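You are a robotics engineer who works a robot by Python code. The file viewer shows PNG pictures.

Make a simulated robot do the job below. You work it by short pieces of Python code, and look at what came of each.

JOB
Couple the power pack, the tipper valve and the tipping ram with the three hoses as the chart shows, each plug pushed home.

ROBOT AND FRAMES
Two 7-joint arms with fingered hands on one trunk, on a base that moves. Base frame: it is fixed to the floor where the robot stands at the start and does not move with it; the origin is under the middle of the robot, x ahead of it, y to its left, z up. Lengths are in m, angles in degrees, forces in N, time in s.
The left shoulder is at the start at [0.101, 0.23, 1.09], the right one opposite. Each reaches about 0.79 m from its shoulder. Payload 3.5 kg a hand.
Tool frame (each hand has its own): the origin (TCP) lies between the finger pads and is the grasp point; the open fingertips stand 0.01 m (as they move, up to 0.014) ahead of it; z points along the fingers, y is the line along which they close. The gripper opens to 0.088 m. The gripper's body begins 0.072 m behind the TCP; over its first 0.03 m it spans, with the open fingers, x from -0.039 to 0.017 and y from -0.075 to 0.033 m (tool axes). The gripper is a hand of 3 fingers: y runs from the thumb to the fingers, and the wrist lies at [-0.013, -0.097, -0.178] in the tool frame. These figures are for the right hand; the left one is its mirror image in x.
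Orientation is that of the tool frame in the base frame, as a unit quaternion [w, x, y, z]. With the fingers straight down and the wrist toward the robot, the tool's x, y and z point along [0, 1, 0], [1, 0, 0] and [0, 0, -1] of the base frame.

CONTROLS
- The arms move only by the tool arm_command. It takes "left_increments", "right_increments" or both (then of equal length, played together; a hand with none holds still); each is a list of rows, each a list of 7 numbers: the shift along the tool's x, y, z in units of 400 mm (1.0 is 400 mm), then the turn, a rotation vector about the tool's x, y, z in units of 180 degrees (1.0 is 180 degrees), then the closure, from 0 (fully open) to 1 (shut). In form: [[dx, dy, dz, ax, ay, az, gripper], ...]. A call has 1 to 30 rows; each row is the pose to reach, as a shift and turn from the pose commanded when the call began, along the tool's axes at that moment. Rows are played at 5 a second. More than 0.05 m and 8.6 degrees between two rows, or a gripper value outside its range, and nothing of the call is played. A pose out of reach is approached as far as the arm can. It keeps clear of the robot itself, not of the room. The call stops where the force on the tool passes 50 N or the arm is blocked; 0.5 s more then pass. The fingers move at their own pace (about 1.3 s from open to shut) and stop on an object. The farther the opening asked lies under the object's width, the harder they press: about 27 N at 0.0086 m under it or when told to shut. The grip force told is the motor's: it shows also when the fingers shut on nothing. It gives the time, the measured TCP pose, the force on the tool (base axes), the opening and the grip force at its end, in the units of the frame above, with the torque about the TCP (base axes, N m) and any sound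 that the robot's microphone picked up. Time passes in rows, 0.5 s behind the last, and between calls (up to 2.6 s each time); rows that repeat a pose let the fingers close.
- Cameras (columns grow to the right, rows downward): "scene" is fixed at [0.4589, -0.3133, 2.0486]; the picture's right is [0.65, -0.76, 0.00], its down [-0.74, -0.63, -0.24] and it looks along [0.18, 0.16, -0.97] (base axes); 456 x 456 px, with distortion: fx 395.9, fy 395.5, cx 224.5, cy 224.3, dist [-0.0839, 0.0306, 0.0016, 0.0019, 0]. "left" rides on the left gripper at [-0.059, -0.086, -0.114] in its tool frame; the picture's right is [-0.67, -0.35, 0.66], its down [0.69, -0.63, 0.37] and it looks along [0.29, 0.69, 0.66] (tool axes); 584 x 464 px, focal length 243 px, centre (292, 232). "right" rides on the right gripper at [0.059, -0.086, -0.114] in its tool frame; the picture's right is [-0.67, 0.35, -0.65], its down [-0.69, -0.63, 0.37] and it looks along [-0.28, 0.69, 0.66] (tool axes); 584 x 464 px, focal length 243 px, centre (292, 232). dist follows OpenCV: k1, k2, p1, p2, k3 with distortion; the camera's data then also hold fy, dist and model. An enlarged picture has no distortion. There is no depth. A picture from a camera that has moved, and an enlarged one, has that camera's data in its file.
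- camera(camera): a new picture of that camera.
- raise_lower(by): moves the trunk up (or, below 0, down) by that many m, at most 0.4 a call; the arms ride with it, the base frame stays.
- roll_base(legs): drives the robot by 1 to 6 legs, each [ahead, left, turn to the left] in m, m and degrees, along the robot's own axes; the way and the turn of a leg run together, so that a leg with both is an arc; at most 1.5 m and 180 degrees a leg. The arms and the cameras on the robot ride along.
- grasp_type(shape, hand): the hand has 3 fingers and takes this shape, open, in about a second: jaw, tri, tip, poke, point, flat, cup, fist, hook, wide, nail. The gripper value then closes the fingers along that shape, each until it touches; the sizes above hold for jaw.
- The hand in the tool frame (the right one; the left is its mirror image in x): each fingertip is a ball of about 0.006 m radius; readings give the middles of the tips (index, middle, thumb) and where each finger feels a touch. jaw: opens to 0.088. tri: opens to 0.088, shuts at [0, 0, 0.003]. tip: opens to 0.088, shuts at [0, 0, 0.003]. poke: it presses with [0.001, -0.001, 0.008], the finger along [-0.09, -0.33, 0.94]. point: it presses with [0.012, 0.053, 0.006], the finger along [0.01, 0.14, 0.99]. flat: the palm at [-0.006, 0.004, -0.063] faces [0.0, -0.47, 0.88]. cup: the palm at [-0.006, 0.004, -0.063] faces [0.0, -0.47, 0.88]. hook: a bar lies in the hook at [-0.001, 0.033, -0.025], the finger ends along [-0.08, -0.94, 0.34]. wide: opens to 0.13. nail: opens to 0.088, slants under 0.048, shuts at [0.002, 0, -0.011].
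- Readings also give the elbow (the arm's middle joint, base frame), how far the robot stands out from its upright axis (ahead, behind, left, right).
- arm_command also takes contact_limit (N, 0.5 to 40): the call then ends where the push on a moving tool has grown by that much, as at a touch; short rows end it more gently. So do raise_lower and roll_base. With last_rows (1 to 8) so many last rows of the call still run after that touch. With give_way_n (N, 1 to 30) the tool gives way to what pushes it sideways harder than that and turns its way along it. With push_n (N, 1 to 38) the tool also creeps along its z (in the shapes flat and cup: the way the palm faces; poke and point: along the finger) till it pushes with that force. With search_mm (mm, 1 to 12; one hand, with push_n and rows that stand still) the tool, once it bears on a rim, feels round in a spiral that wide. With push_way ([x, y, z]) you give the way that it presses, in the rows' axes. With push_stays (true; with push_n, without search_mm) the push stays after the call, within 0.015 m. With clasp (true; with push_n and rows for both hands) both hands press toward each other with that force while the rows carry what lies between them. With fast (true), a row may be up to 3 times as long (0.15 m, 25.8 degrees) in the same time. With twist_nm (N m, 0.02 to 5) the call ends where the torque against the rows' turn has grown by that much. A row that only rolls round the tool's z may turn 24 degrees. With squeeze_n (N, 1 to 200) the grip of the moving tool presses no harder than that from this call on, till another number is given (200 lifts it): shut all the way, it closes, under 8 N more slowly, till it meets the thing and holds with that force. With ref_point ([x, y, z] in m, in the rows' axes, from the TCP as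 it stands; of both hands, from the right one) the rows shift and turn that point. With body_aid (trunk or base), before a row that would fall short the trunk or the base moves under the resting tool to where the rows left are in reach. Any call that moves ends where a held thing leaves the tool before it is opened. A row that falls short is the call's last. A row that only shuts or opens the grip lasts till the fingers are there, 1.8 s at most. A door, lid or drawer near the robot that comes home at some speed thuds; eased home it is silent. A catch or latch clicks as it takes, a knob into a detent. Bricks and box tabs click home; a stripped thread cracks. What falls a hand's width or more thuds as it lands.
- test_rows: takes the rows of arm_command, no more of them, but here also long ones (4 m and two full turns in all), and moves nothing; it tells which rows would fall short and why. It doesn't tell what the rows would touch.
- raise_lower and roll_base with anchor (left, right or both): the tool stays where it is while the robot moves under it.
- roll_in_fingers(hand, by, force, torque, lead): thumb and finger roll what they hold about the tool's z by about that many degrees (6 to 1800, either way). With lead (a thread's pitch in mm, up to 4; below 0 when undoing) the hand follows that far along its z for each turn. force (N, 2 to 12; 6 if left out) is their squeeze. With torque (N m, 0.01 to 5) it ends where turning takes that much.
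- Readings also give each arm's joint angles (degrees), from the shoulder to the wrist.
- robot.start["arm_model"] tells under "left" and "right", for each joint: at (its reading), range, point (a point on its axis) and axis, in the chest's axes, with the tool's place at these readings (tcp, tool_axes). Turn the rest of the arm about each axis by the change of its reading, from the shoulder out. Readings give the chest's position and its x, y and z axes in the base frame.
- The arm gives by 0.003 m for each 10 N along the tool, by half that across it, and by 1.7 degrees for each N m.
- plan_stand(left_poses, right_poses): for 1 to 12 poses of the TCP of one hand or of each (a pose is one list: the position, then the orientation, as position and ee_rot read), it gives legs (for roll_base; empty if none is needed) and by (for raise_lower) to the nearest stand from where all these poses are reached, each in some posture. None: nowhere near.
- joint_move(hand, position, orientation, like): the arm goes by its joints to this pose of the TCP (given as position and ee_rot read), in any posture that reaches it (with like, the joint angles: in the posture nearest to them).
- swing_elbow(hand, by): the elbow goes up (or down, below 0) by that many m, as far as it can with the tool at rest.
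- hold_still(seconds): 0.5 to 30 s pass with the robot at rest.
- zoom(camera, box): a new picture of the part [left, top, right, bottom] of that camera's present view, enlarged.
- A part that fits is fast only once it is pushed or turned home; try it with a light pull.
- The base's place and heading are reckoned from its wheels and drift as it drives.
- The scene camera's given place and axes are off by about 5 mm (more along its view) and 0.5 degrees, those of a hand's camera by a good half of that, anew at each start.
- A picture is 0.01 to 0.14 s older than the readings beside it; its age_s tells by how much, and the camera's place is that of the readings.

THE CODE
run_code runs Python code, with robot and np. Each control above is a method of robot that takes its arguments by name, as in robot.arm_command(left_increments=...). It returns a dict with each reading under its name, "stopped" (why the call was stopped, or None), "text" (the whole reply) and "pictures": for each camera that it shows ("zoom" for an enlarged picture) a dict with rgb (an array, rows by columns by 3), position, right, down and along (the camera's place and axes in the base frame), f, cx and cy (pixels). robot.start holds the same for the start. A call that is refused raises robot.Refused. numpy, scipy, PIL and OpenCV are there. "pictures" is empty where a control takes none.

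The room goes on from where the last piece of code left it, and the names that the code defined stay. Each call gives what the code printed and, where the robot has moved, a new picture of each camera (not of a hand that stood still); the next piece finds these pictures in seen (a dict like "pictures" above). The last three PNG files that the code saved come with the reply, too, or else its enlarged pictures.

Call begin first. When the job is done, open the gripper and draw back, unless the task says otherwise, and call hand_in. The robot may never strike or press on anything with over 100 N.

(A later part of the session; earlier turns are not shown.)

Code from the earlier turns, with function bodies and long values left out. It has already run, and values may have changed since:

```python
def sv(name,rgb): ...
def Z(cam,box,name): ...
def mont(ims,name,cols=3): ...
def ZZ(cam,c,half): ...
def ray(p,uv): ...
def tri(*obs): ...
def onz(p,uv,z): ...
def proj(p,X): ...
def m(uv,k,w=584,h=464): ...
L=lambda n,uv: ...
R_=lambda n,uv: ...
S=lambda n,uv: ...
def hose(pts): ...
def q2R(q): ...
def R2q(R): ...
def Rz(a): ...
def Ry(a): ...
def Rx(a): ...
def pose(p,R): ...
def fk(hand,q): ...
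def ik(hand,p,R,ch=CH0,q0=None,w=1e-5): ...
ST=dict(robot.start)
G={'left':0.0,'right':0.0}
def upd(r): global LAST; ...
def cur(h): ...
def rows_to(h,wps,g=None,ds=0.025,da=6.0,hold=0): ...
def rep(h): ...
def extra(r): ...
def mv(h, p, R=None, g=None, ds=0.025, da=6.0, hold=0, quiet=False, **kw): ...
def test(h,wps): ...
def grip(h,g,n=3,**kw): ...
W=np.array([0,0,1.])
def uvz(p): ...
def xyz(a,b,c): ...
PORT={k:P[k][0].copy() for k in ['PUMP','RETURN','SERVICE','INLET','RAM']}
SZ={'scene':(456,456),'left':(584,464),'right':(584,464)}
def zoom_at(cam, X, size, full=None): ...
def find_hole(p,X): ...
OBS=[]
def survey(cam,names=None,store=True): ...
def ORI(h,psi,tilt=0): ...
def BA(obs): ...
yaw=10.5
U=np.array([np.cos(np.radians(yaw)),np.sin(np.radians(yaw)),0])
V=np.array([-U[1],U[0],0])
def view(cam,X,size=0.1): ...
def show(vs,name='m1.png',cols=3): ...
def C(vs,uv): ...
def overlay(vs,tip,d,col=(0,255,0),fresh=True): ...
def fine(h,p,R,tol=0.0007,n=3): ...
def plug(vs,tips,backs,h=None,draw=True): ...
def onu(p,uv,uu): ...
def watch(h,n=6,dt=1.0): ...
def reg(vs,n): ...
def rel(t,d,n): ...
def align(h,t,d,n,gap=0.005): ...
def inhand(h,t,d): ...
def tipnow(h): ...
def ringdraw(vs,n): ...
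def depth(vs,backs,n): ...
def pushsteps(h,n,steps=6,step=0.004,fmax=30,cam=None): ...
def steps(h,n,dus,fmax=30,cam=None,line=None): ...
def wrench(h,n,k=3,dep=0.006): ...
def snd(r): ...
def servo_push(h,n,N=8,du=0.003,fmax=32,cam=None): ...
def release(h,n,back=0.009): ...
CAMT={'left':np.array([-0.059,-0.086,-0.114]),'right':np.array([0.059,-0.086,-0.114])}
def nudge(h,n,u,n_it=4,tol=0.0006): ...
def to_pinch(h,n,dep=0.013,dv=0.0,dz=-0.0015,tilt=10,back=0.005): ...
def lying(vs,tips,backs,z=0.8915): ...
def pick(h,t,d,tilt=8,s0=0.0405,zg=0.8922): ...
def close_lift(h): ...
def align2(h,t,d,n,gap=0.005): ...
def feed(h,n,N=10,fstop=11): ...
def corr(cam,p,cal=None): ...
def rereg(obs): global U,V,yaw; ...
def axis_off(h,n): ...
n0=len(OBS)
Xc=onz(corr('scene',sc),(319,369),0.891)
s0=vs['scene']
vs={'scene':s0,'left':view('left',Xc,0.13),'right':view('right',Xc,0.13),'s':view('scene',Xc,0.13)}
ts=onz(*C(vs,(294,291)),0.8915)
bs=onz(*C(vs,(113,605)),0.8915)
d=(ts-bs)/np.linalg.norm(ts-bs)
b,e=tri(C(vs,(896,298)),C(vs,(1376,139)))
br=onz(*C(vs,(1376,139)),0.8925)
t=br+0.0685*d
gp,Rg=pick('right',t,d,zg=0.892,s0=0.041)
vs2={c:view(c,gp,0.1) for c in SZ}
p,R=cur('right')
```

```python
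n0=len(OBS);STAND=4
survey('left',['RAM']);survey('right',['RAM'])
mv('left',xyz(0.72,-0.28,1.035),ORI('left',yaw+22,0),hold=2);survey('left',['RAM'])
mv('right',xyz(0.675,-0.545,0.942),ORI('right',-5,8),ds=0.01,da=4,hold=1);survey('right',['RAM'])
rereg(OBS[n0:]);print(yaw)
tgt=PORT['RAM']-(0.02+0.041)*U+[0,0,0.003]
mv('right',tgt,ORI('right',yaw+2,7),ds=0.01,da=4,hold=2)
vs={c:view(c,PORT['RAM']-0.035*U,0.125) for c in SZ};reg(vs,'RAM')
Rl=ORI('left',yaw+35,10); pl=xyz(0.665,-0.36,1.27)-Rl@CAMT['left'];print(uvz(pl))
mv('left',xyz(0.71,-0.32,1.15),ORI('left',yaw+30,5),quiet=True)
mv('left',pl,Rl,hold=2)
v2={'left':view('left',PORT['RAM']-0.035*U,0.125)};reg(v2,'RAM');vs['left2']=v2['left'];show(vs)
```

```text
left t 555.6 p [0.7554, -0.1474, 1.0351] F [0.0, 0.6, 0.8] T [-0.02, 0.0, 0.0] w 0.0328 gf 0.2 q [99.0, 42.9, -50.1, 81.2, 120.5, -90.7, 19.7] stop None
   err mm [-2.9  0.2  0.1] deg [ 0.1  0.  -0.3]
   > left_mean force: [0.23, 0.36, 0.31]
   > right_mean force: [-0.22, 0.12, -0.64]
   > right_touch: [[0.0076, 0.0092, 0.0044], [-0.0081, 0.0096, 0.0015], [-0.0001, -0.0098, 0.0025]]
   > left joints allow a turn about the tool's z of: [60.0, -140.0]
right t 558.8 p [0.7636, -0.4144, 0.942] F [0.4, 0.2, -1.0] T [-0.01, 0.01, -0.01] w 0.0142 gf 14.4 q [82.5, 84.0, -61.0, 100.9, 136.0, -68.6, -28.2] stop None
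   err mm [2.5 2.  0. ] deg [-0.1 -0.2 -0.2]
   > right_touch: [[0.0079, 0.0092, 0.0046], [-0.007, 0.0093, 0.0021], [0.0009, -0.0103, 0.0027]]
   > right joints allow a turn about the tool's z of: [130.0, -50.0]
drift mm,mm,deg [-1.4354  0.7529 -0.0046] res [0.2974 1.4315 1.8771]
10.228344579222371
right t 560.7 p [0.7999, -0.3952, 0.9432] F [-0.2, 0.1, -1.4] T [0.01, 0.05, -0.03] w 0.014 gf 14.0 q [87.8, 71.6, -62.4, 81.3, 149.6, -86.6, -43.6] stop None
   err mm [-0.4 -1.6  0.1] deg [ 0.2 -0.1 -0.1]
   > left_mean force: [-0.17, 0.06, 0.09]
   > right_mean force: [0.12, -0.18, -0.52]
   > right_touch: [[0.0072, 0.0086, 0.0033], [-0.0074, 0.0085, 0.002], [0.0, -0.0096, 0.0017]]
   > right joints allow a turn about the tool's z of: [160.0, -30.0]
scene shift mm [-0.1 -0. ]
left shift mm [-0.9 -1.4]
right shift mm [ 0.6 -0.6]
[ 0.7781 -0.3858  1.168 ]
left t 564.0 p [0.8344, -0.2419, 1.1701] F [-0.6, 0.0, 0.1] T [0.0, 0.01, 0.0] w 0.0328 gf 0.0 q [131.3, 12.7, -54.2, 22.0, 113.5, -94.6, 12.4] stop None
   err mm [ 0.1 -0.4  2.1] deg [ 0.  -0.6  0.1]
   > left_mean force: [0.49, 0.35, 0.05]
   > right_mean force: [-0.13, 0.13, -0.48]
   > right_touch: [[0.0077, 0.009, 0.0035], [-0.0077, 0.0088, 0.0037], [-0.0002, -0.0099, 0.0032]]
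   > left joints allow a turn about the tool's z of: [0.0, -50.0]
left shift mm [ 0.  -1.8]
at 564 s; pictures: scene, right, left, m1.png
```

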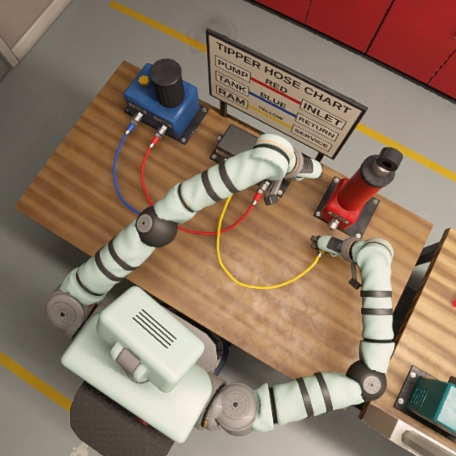

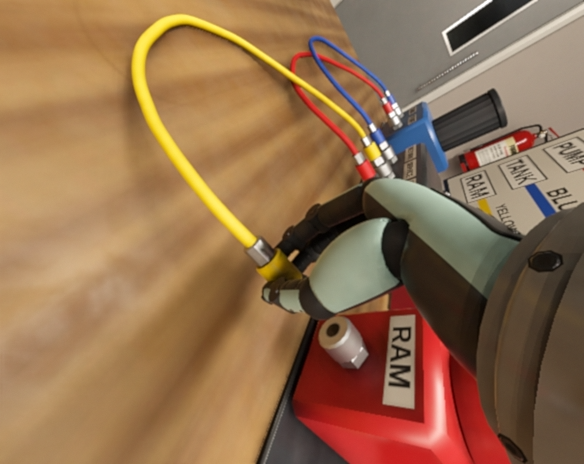

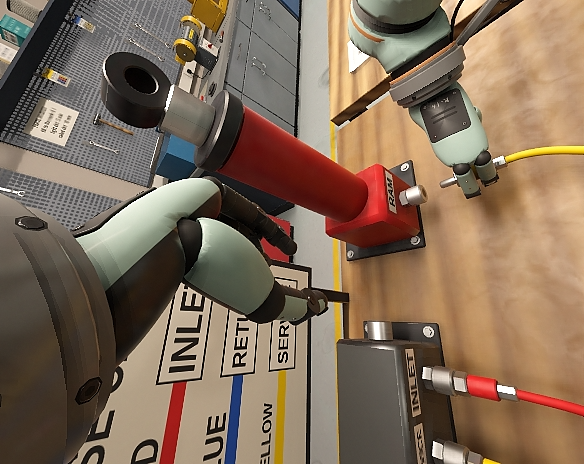

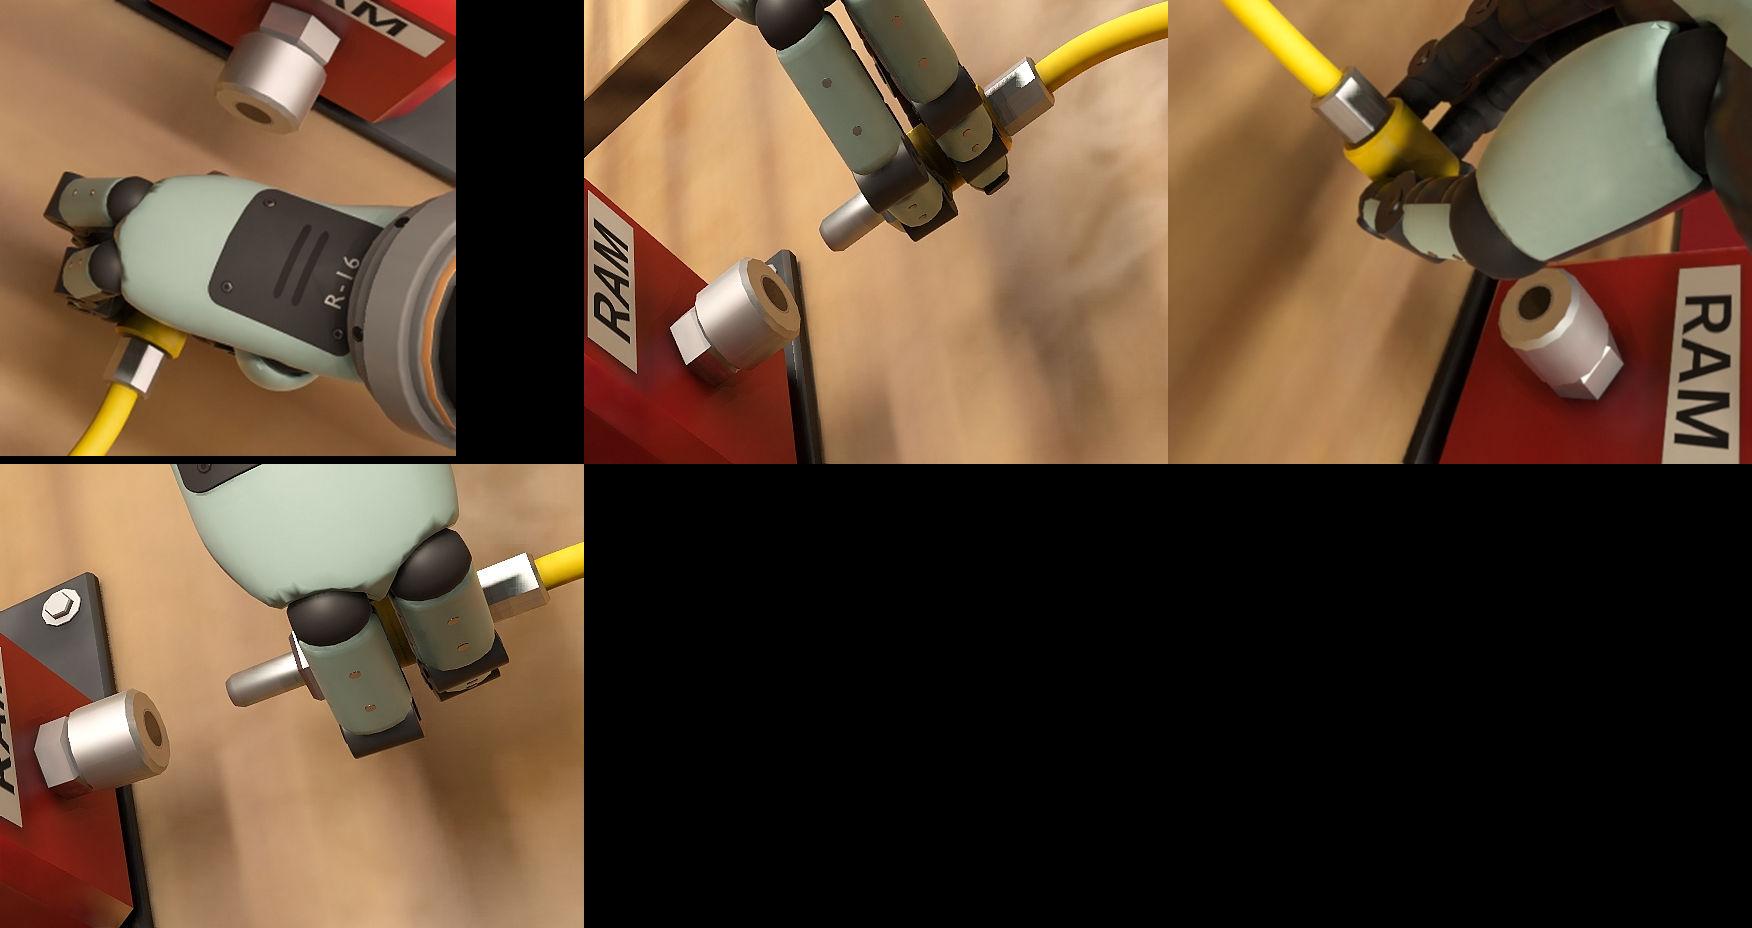

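```python
t,d=plug(vs,[(827,239),(230,693)],[(126,388),(1043,79),(1328,82),(543,576)],'right',draw=False);rel(t,d,'RAM')
align2('right',t,d,'RAM')
va=view('left',PORT['RAM']-0.015*U,0.07)
mv('left',xyz(0.71,-0.32,1.15),ORI('left',yaw+30,5),quiet=True)
mv('left',xyz(0.72,-0.28,1.035),ORI('left',yaw+22,0),hold=2)
vs={'left':view('left',PORT['RAM']-0.015*U,0.07),'left2':va};reg(vs,'RAM');overlay(vs,*tipnow('right'));show(vs)
```

```text
tip [ 0.8388 -0.3878  0.9434] [ 0.7566 -0.5306  0.9434] [0.1905 0.1905] back [ 0.7722 -0.4033  0.9404] [0.5751 0.6291 0.9187 0.4944] len 0.0684 yaw 13.0 pitch 2.6
 in hand: tip [-0.04    0.0004  0.0052] dir [-0.9967  0.0168  0.0799]
tip rel. to RAM mm (u,v,z) [-22.1  -1.1   3.3] yaw err 2.8 pitch 2.6
tip rel. to RAM mm (u,v,z) [-5.9 -0.1 -0.2] yaw err 0.0 pitch -0.2
right t 567.9 p [0.8149, -0.3909, 0.942] F [-0.3, 0.0, 0.2] T [0.02, -0.02, -0.02] w 0.0129 gf 14.5 q [89.8, 67.6, -63.7, 74.6, 150.6, -89.4, -40.9] stop None
left t 570.9 p [0.7572, -0.1457, 1.0362] F [-0.4, -0.4, -0.3] T [-0.02, 0.01, -0.02] w 0.0328 gf 0.1 q [99.0, 42.6, -48.9, 80.8, 120.8, -92.2, 20.3] stop None
   err mm [-1.1  2.   1.2] deg [ 0.   0.4 -0.2]
   > left_mean force: [0.35, -0.15, -0.04]
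   > right_mean force: [0.11, 0.31, -0.87]
   > right_touch: [[0.0083, 0.0088, 0.0031], [-0.0068, 0.0093, 0.0027], [0.0002, -0.0101, 0.0021]]
   > left joints allow a turn about the tool's z of: [60.0, -140.0]
left shift mm [-1.  -1.1]
left2 shift mm [-0.8 -3.1]
at 571 s; pictures: scene, right, left, m1.png
```

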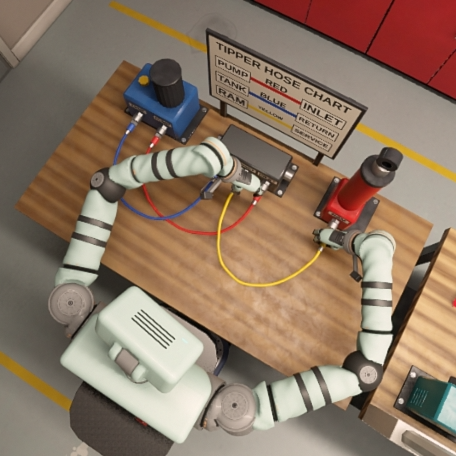

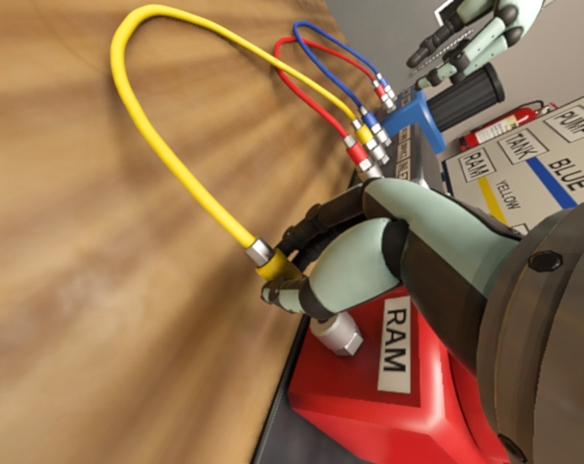

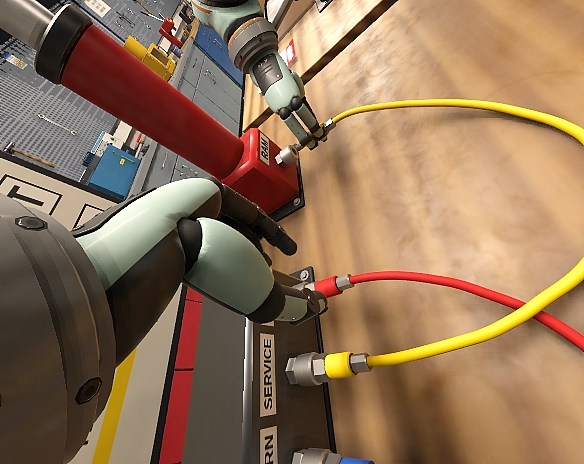

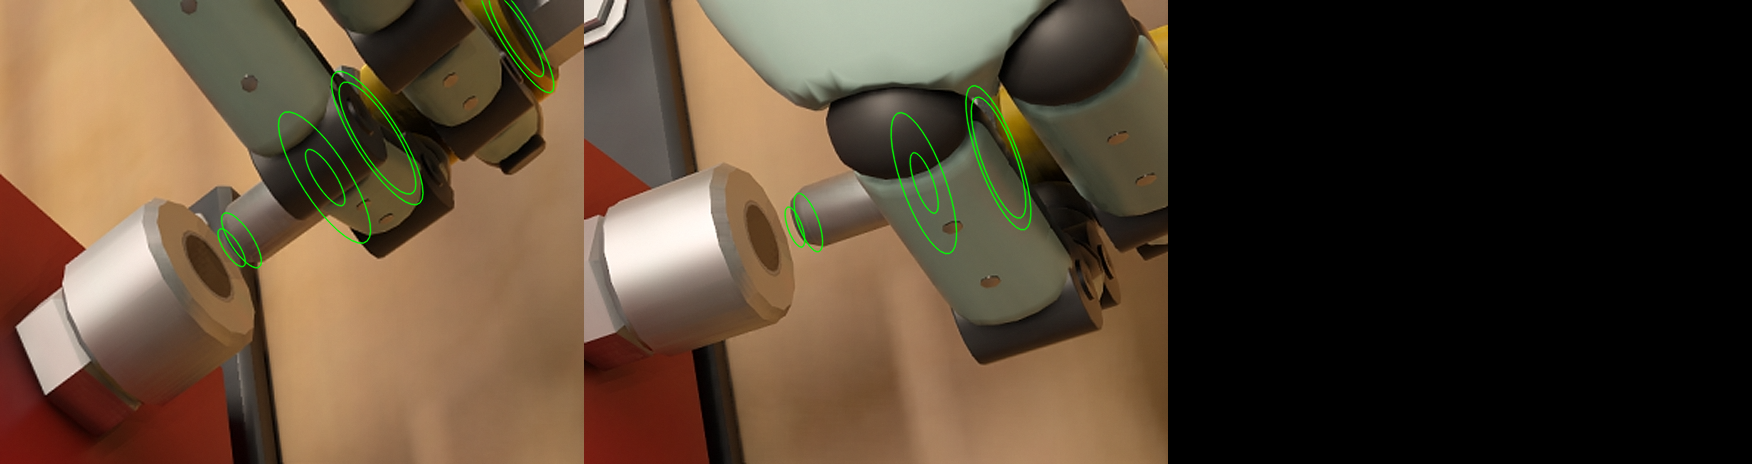

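```python
t2,e=tri(C(vs,(234,246)),C(vs,(798,220)));t,d=tipnow('right');print(uvz(t2-t)*1000,e);rel(t2,d,'RAM')
inhand('right',t+0.5*(t2-t),d)
nudge('right','RAM',-0.002,n_it=3)
feed('right','RAM')
e=axis_off('right','RAM')
```

```text
[-0.0653 -1.4425 -0.9487] [0.2287 0.2287]
tip rel. to RAM mm (u,v,z) [-5.  -1.4 -0.8] yaw err -0.1 pitch -0.3
tip rel. to RAM mm (u,v,z) [-2.5  0.5  0.1] yaw err 0.2 pitch -0.2
0 tip [ 0.6  0.4 -1.4] F [ 0.2 -0.3 -0.8] 0.0127
1 tip [0.7 0.7 0. ] F [ 0.1 -0.2 -0.8] 0.0129
2 tip [ 5.  -0.4  0.1] F [-0.1  0.1 -0.8] 0.0129
3 tip [ 6.8 -0.   0.1] F [-5.4  1.1 -0.9] 0.0129
4 tip [9.4 0.1 0.6] F [-8.1  1.  -1.2] 0.0126
5 tip [14.1 -0.9 -0.3] F [-6.7  0.6 -0.6] 0.0126
6 tip [14.2  1.1 -1.1] F [-9.8  0.3 -0.2] 0.0126
7 tip [17.3 -0.3 -0.2] F [-12.9   0.5  -1. ] 0.0126
finger centre rel. port mm [-23.8   0.7  -0.8]
at 582 s; pictures: scene, right, m1.png
```

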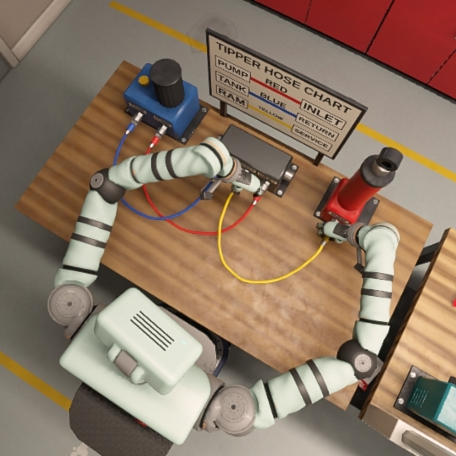

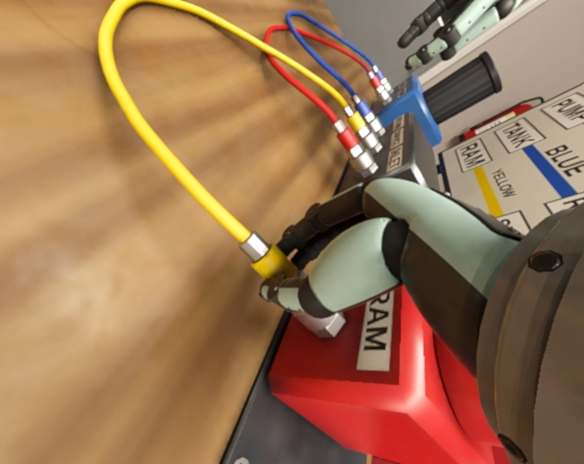

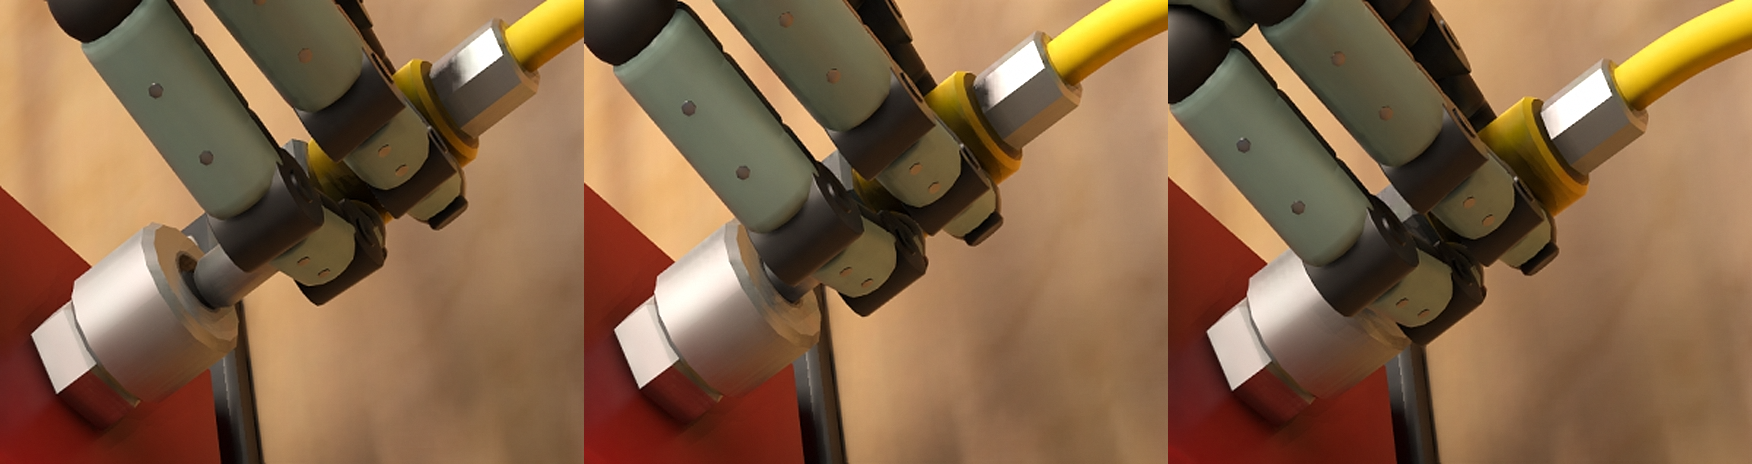

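```python
to_pinch('right','RAM',dep=0.0125,dv=0.0005,dz=-0.0015,back=0.004)
vs={c:view(c,PORT['RAM']-0.025*U,0.10) for c in SZ};show(vs)
```

```text
right t 583.0 p [0.8338, -0.3863, 0.9411] F [-3.9, -1.0, -1.8] T [0.0, 0.05, -0.06] w 0.0139 gf 8.1 q [90.8, 63.1, -63.6, 66.4, 151.1, -92.7, -42.5] stop None
right t 585.2 p [0.8337, -0.3862, 0.9409] F [-0.9, -0.6, -0.1] T [-0.01, -0.02, 0.01] w 0.0323 gf 0.1 q [90.7, 63.2, -63.5, 66.6, 151.1, -92.6, -42.6] stop None
   tips [[0.0073, 0.0219, 0.0026], [-0.007, 0.0221, 0.0032], [-0.0001, -0.0226, 0.0033]]
   > left_mean force: [-0.09, -0.06, -0.12]
   > right_mean force: [-1.08, -0.38, -0.14]
   > right joints allow a turn about the tool's z of: [200.0, -30.0]
right t 586.8 p [0.8213, -0.3879, 1.0018] F [0.1, -0.3, -0.8] T [0.01, 0.02, 0.02] w 0.0323 gf 0.1 q [96.0, 66.3, -62.5, 69.2, 155.0, -98.4, -35.3] stop None
right t 589.6 p [0.8215, -0.3878, 1.0015] F [-0.1, 0.5, -0.1] T [0.0, 0.04, 0.0] w 0.0288 gf 0.1 q [96.0, 66.3, -62.5, 69.2, 155.1, -98.5, -35.3] stop None
   tips [[-0.0001, 0.0192, 0.0038], [-0.0071, -0.003, -0.0403], [0.0003, -0.0211, 0.0028]]
   > left_mean force: [0.06, 0.22, 0.08]
   > right_mean force: [0.04, 0.07, 0.04]
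   > right joints allow a turn about the tool's z of: [190.0, -20.0]
pinch err [2.2 0.4 1.5]
right t 596.2 p [0.815, -0.3902, 0.9429] F [-0.9, -0.7, 0.6] T [-0.01, 0.0, -0.01] w 0.0078 gf 8.5 q [86.7, 69.8, -61.0, 79.9, 145.2, -83.6, -44.0] stop None
   tips [[0.0008, 0.0089, 0.004], [-0.0068, -0.0027, -0.0459], [0.0008, -0.0121, 0.0019]]
   > left_mean force: [0.23, -0.12, -0.17]
   > right_mean force: [-0.5, -0.05, 0.58]
   > right_touch: [[0.0009, 0.0061, 0.0039], -, [0.0007, -0.0084, 0.0028]]
   > right joints allow a turn about the tool's z of: [190.0, -50.0]
at 596 s; pictures: scene, right, m1.png
```

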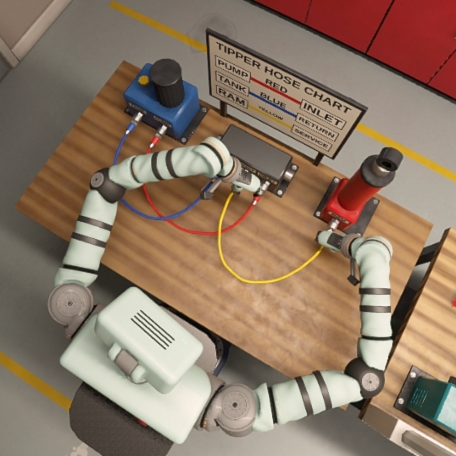

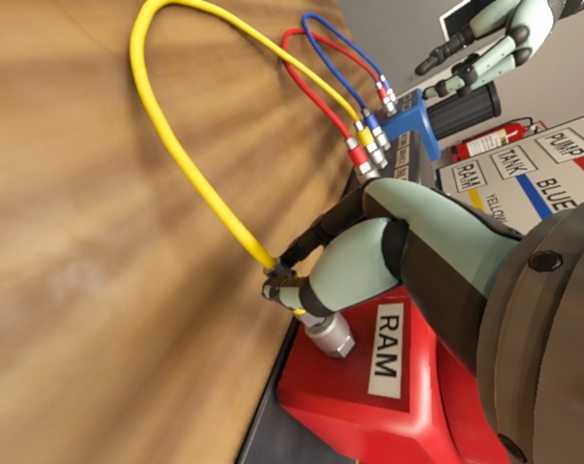

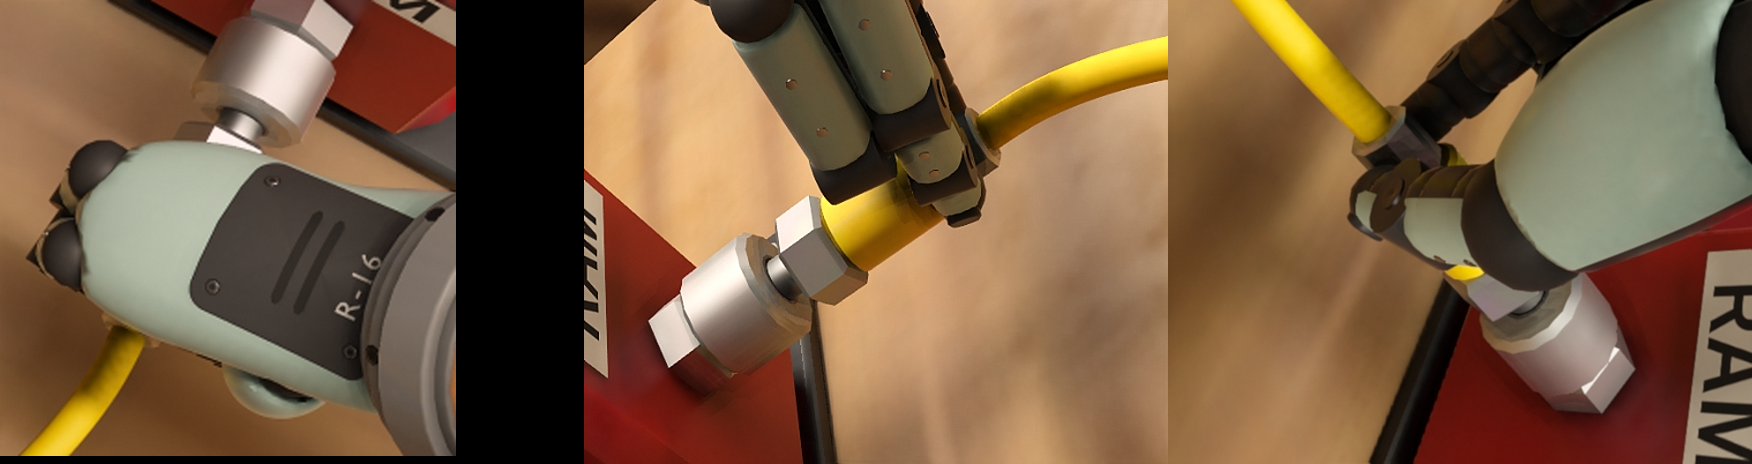

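```python
grip('right',0.76,2)
p,R=cur('right');mv('right',p-0.0012*U-0.0012*W-0.0005*V,R,hold=2,quiet=True);print(uvz(cur('right')[0]-PORT['RAM'])*1000)
grip('right',1.0,5,squeeze_n=18)
servo_push('right','RAM',9,du=0.003,fmax=36)
```

```text
right t 597.6 p [0.8145, -0.3891, 0.9416] F [-0.1, -0.2, 0.7] T [0.03, -0.03, 0.02] w 0.0193 gf 0.1 q [86.7, 69.8, -61.0, 80.1, 145.2, -83.5, -44.0] stop None
   tips [[0.0, 0.0163, 0.0039], [-0.0073, -0.0036, -0.0415], [0.0001, -0.0181, 0.0026]]
   > left_mean force: [0.01, -0.15, 0.04]
   > right_mean force: [-0.74, 0.05, 0.28]
   > right joints allow a turn about the tool's z of: [190.0, -50.0]
[-46.8849   0.1236   0.4949]
right t 600.5 p [0.8141, -0.3911, 0.9401] F [-1.3, -0.1, 0.0] T [0.02, 0.01, 0.01] w 0.0067 gf 18.4 q [86.4, 70.1, -60.9, 80.6, 145.1, -83.2, -44.0] stop None
   tips [[0.001, 0.007, 0.0033], [-0.0078, -0.0038, -0.0488], [0.0005, -0.0112, 0.0029]]
   > left_mean force: [-0.07, -0.05, 0.0]
   > right_mean force: [-0.33, -0.28, 0.09]
   > right_touch: [[0.001, 0.0056, 0.0012], -, [0.0005, -0.0077, -0.0002]]
   > right joints allow a turn about the tool's z of: [190.0, -40.0]
0 tcp [-47.3   1.4   0.6] F [-9.5  0.1 -0. ] M [0.02 0.04 0.04] w 0.0068
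1 tcp [-45.6   2.5   0.9] F [-13.1  -0.   -0.2] M [ 0.03 -0.02 -0.  ] w 0.0061
2 tcp [-43.3   2.   -0.4] F [-18.    1.3  -0.2] M [0.01 0.05 0.02] w 0.0062
3 tcp [-42.3   1.5   0.3] F [-22.6   0.4  -0. ] M [0.01 0.05 0.07] w 0.0063
4 tcp [-40.5   2.7   0.5] F [-30.4   1.1   0.3] M [-0.02  0.08  0.18] w 0.0061
5 tcp [-39.7   1.6   1. ] F [-36.6   2.9  -0.8] M [ 0.   -0.    0.11] w 0.0061
   SOUND ['heard: snap']
6 tcp [-36.3  -0.5   0.5] F [-25.6   3.5  -1.6] M [-0.   -0.   -0.01] w 0.0061
at 613 s; pictures: scene, right, m1.png
```

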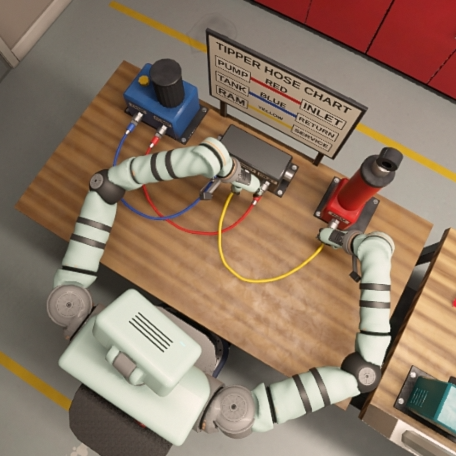

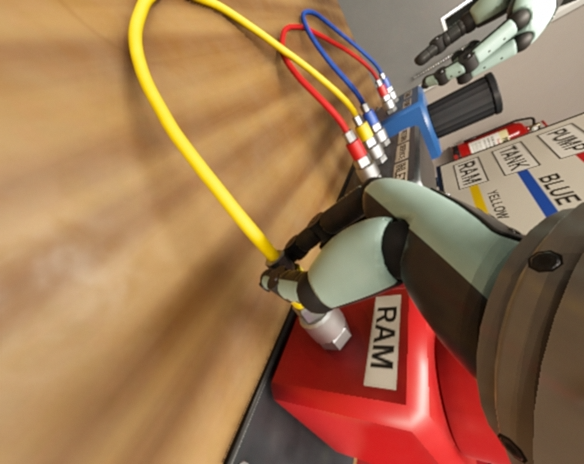

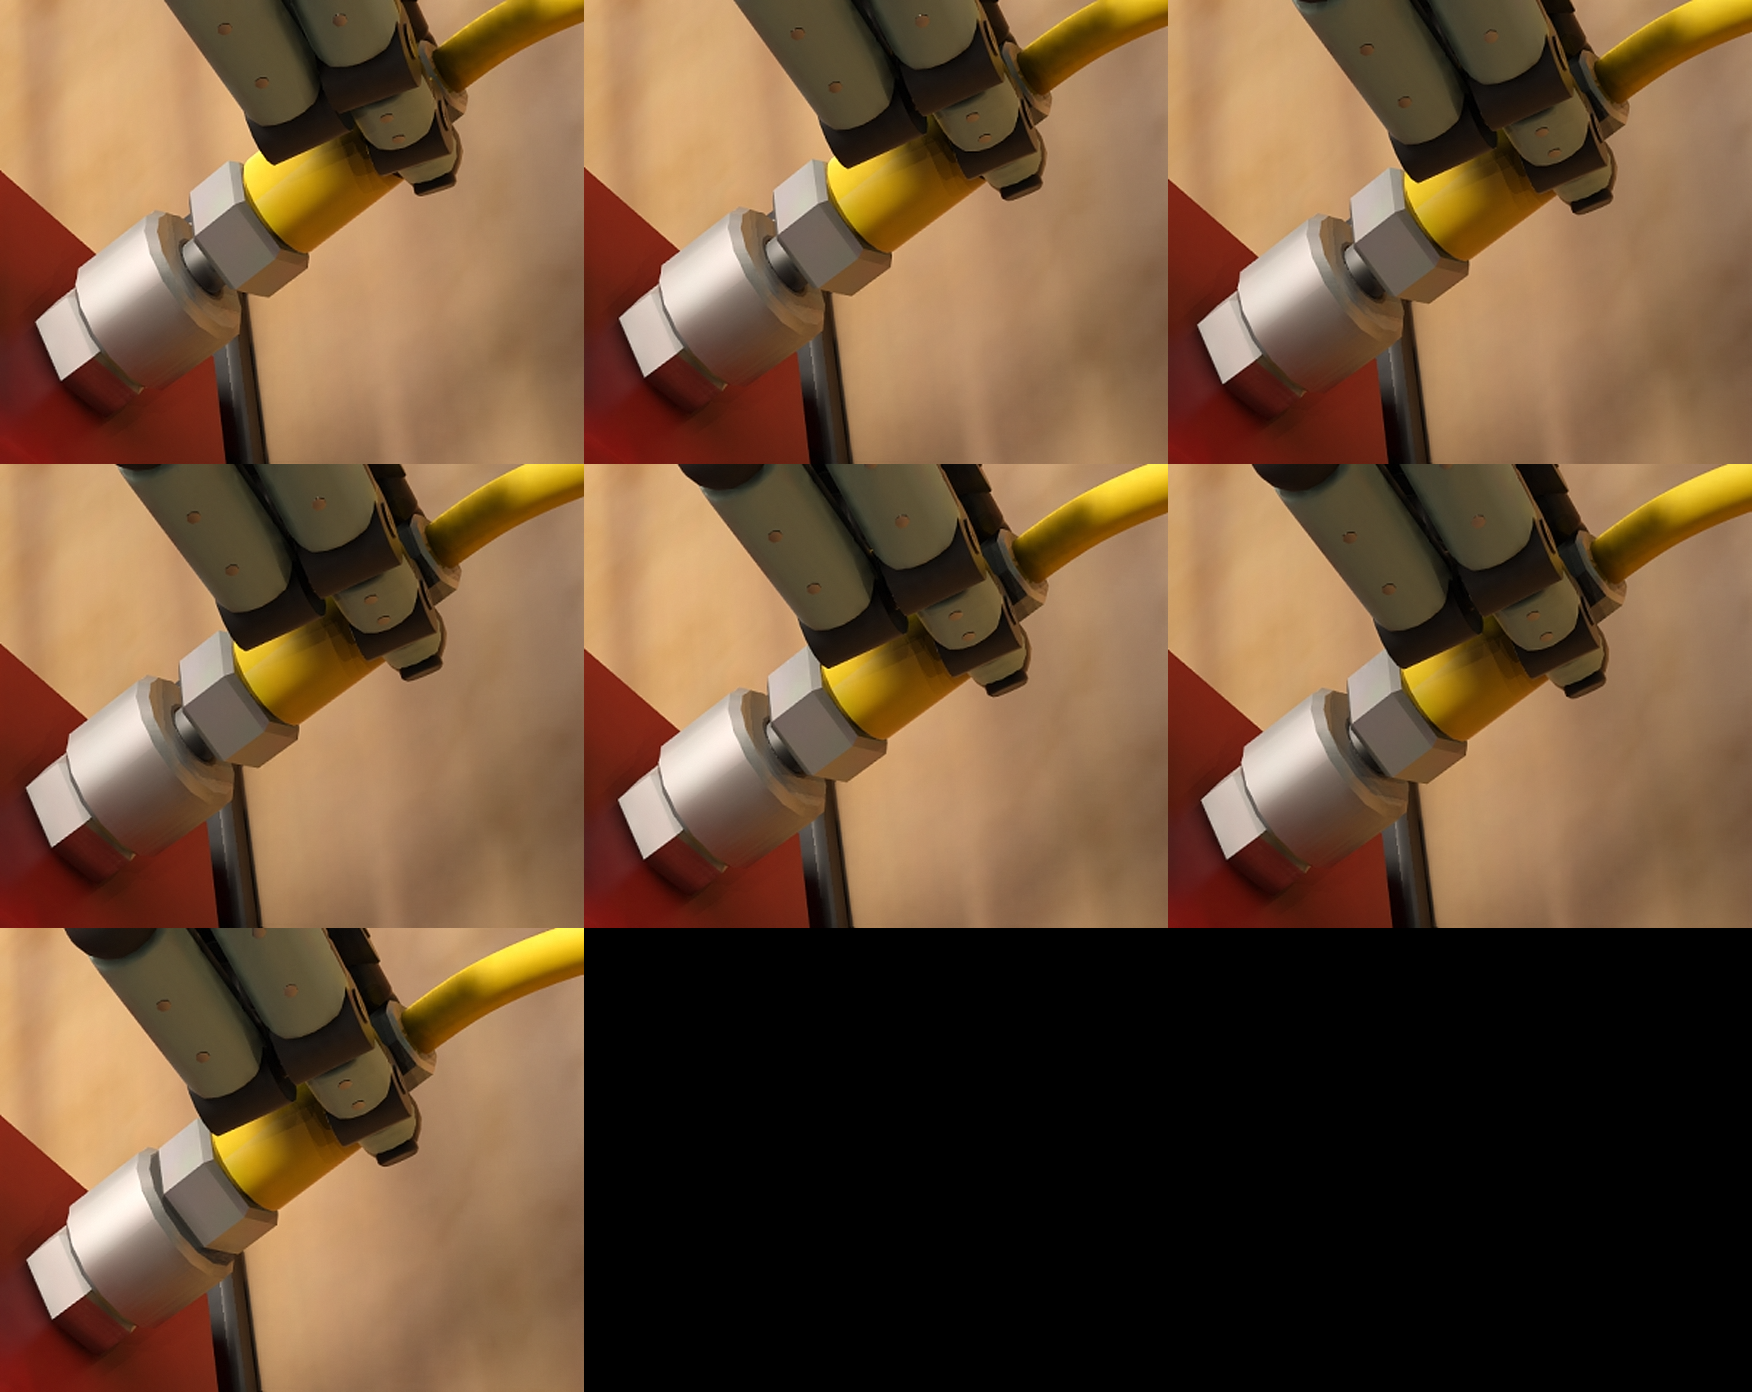

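```python
release('right','RAM',back=0.009)
mv('right',xyz(0.60,-0.56,1.12),ORI('right',-45,5),quiet=True)
mv('left',xyz(0.58,-0.12,1.15),ORI('left',70,5),quiet=True)
for h in('left','right'):
    upd(robot.grasp_type(shape='jaw',hand=h));G[h]=0
r=upd(robot.roll_base(legs=[[-0.14,0,0]]));print(ST['robot x, y, heading'],ST['stopped'])
r=upd(robot.hold_still(seconds=3));snd(r);rep('left');rep('right')
vs={n:view('scene',PORT[n]-0.012*U,0.095) for n in['TANK','PUMP','RETURN','SERVICE','INLET','RAM']}
mont([p['rgb'] for p in vs.values()],'m1.png')
z=Z('scene',[95,20,405,330],'z1.png')
```

```text
right t 614.4 p [0.8211, -0.3894, 0.9396] F [-6.3, 1.6, 0.3] T [-0.03, 0.04, 0.03] w 0.0079 gf 8.5 q [86.7, 68.3, -60.7, 77.4, 145.3, -84.9, -44.6] stop None
right t 617.0 p [0.8208, -0.3899, 0.9397] F [-0.1, -0.1, -0.5] T [0.0, -0.01, 0.0] w 0.0357 gf 0.0 q [86.6, 68.6, -60.6, 78.0, 145.1, -84.5, -44.5] stop None
   tips [[0.0002, 0.0226, 0.0025], [-0.0083, -0.003, -0.0401], [-0.0006, -0.023, 0.002]]
   > left_mean force: [-0.17, 0.04, -0.16]
   > right_mean force: [-0.57, 0.37, -0.45]
   > right joints allow a turn about the tool's z of: [160.0, -50.0]
right t 618.5 p [0.8092, -0.3919, 1.0022] F [0.8, -0.1, -0.1] T [-0.01, 0.0, -0.03] w 0.0357 gf 0.1 q [92.6, 71.3, -59.4, 79.0, 149.9, -91.4, -37.7] stop None
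[0.0453, -0.272, 9.4] None
left t 630.2 p [0.458, -0.0383, 1.1508] F [-0.1, -0.2, 0.8] T [-0.01, 0.01, -0.01] w 0.0804 gf 0.0 q [116.5, 82.0, -53.1, 119.0, 134.3, -105.0, 72.6] stop None
right t 630.2 p [0.5537, -0.4676, 1.118] F [0.1, 0.0, -0.4] T [0.03, 0.01, 0.03] w 0.0793 gf 0.2 q [109.1, 99.5, -59.7, 114.9, 135.8, -88.8, 36.1] stop None
at 632 s; pictures: scene, right, left, m1.png, z1.png
```

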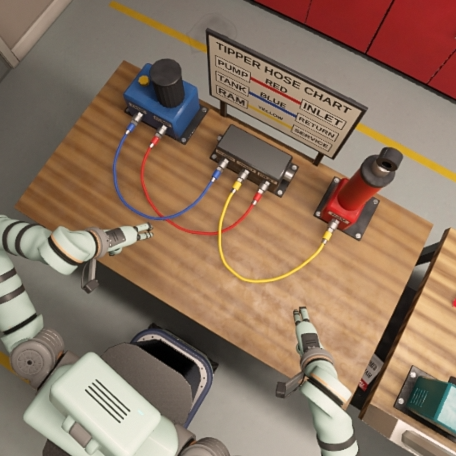

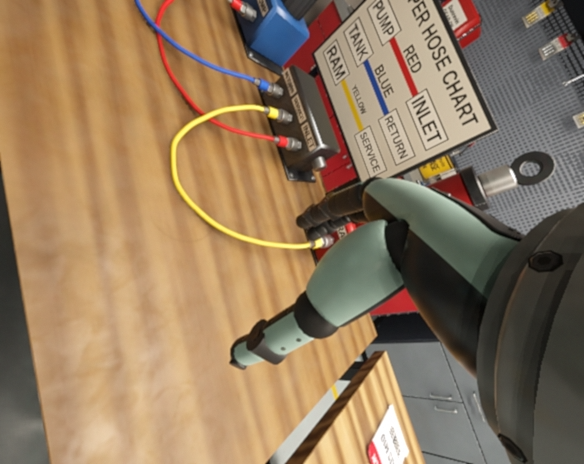

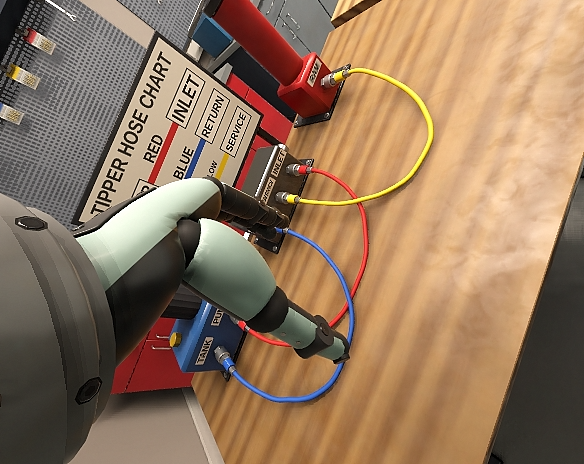

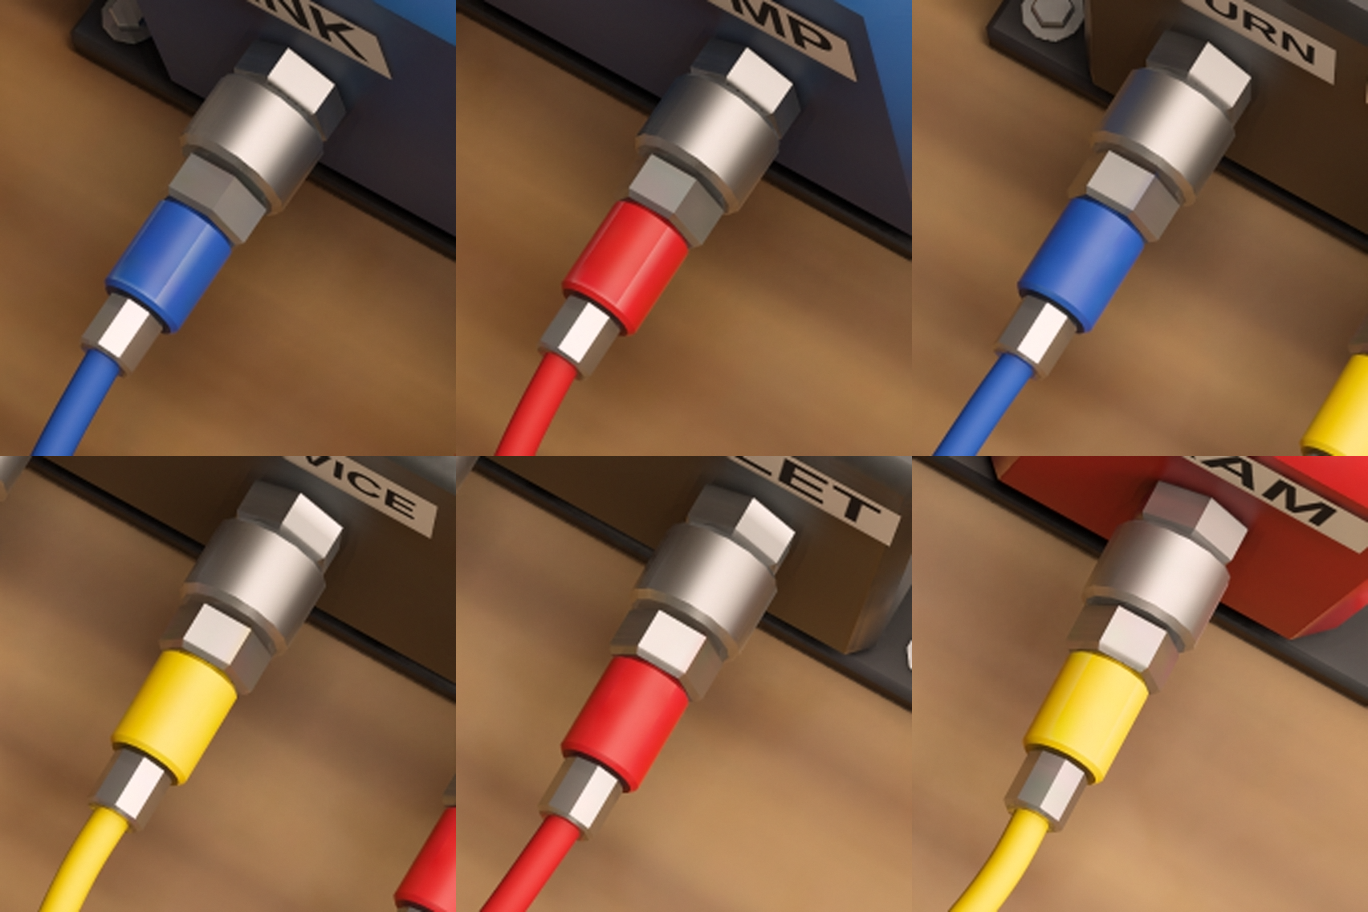

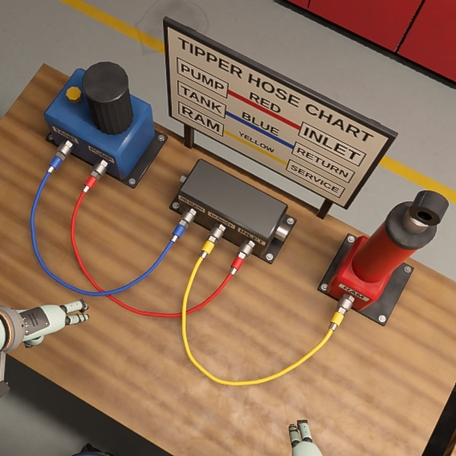

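Request:
hand_in()

```text
Handed in.
```

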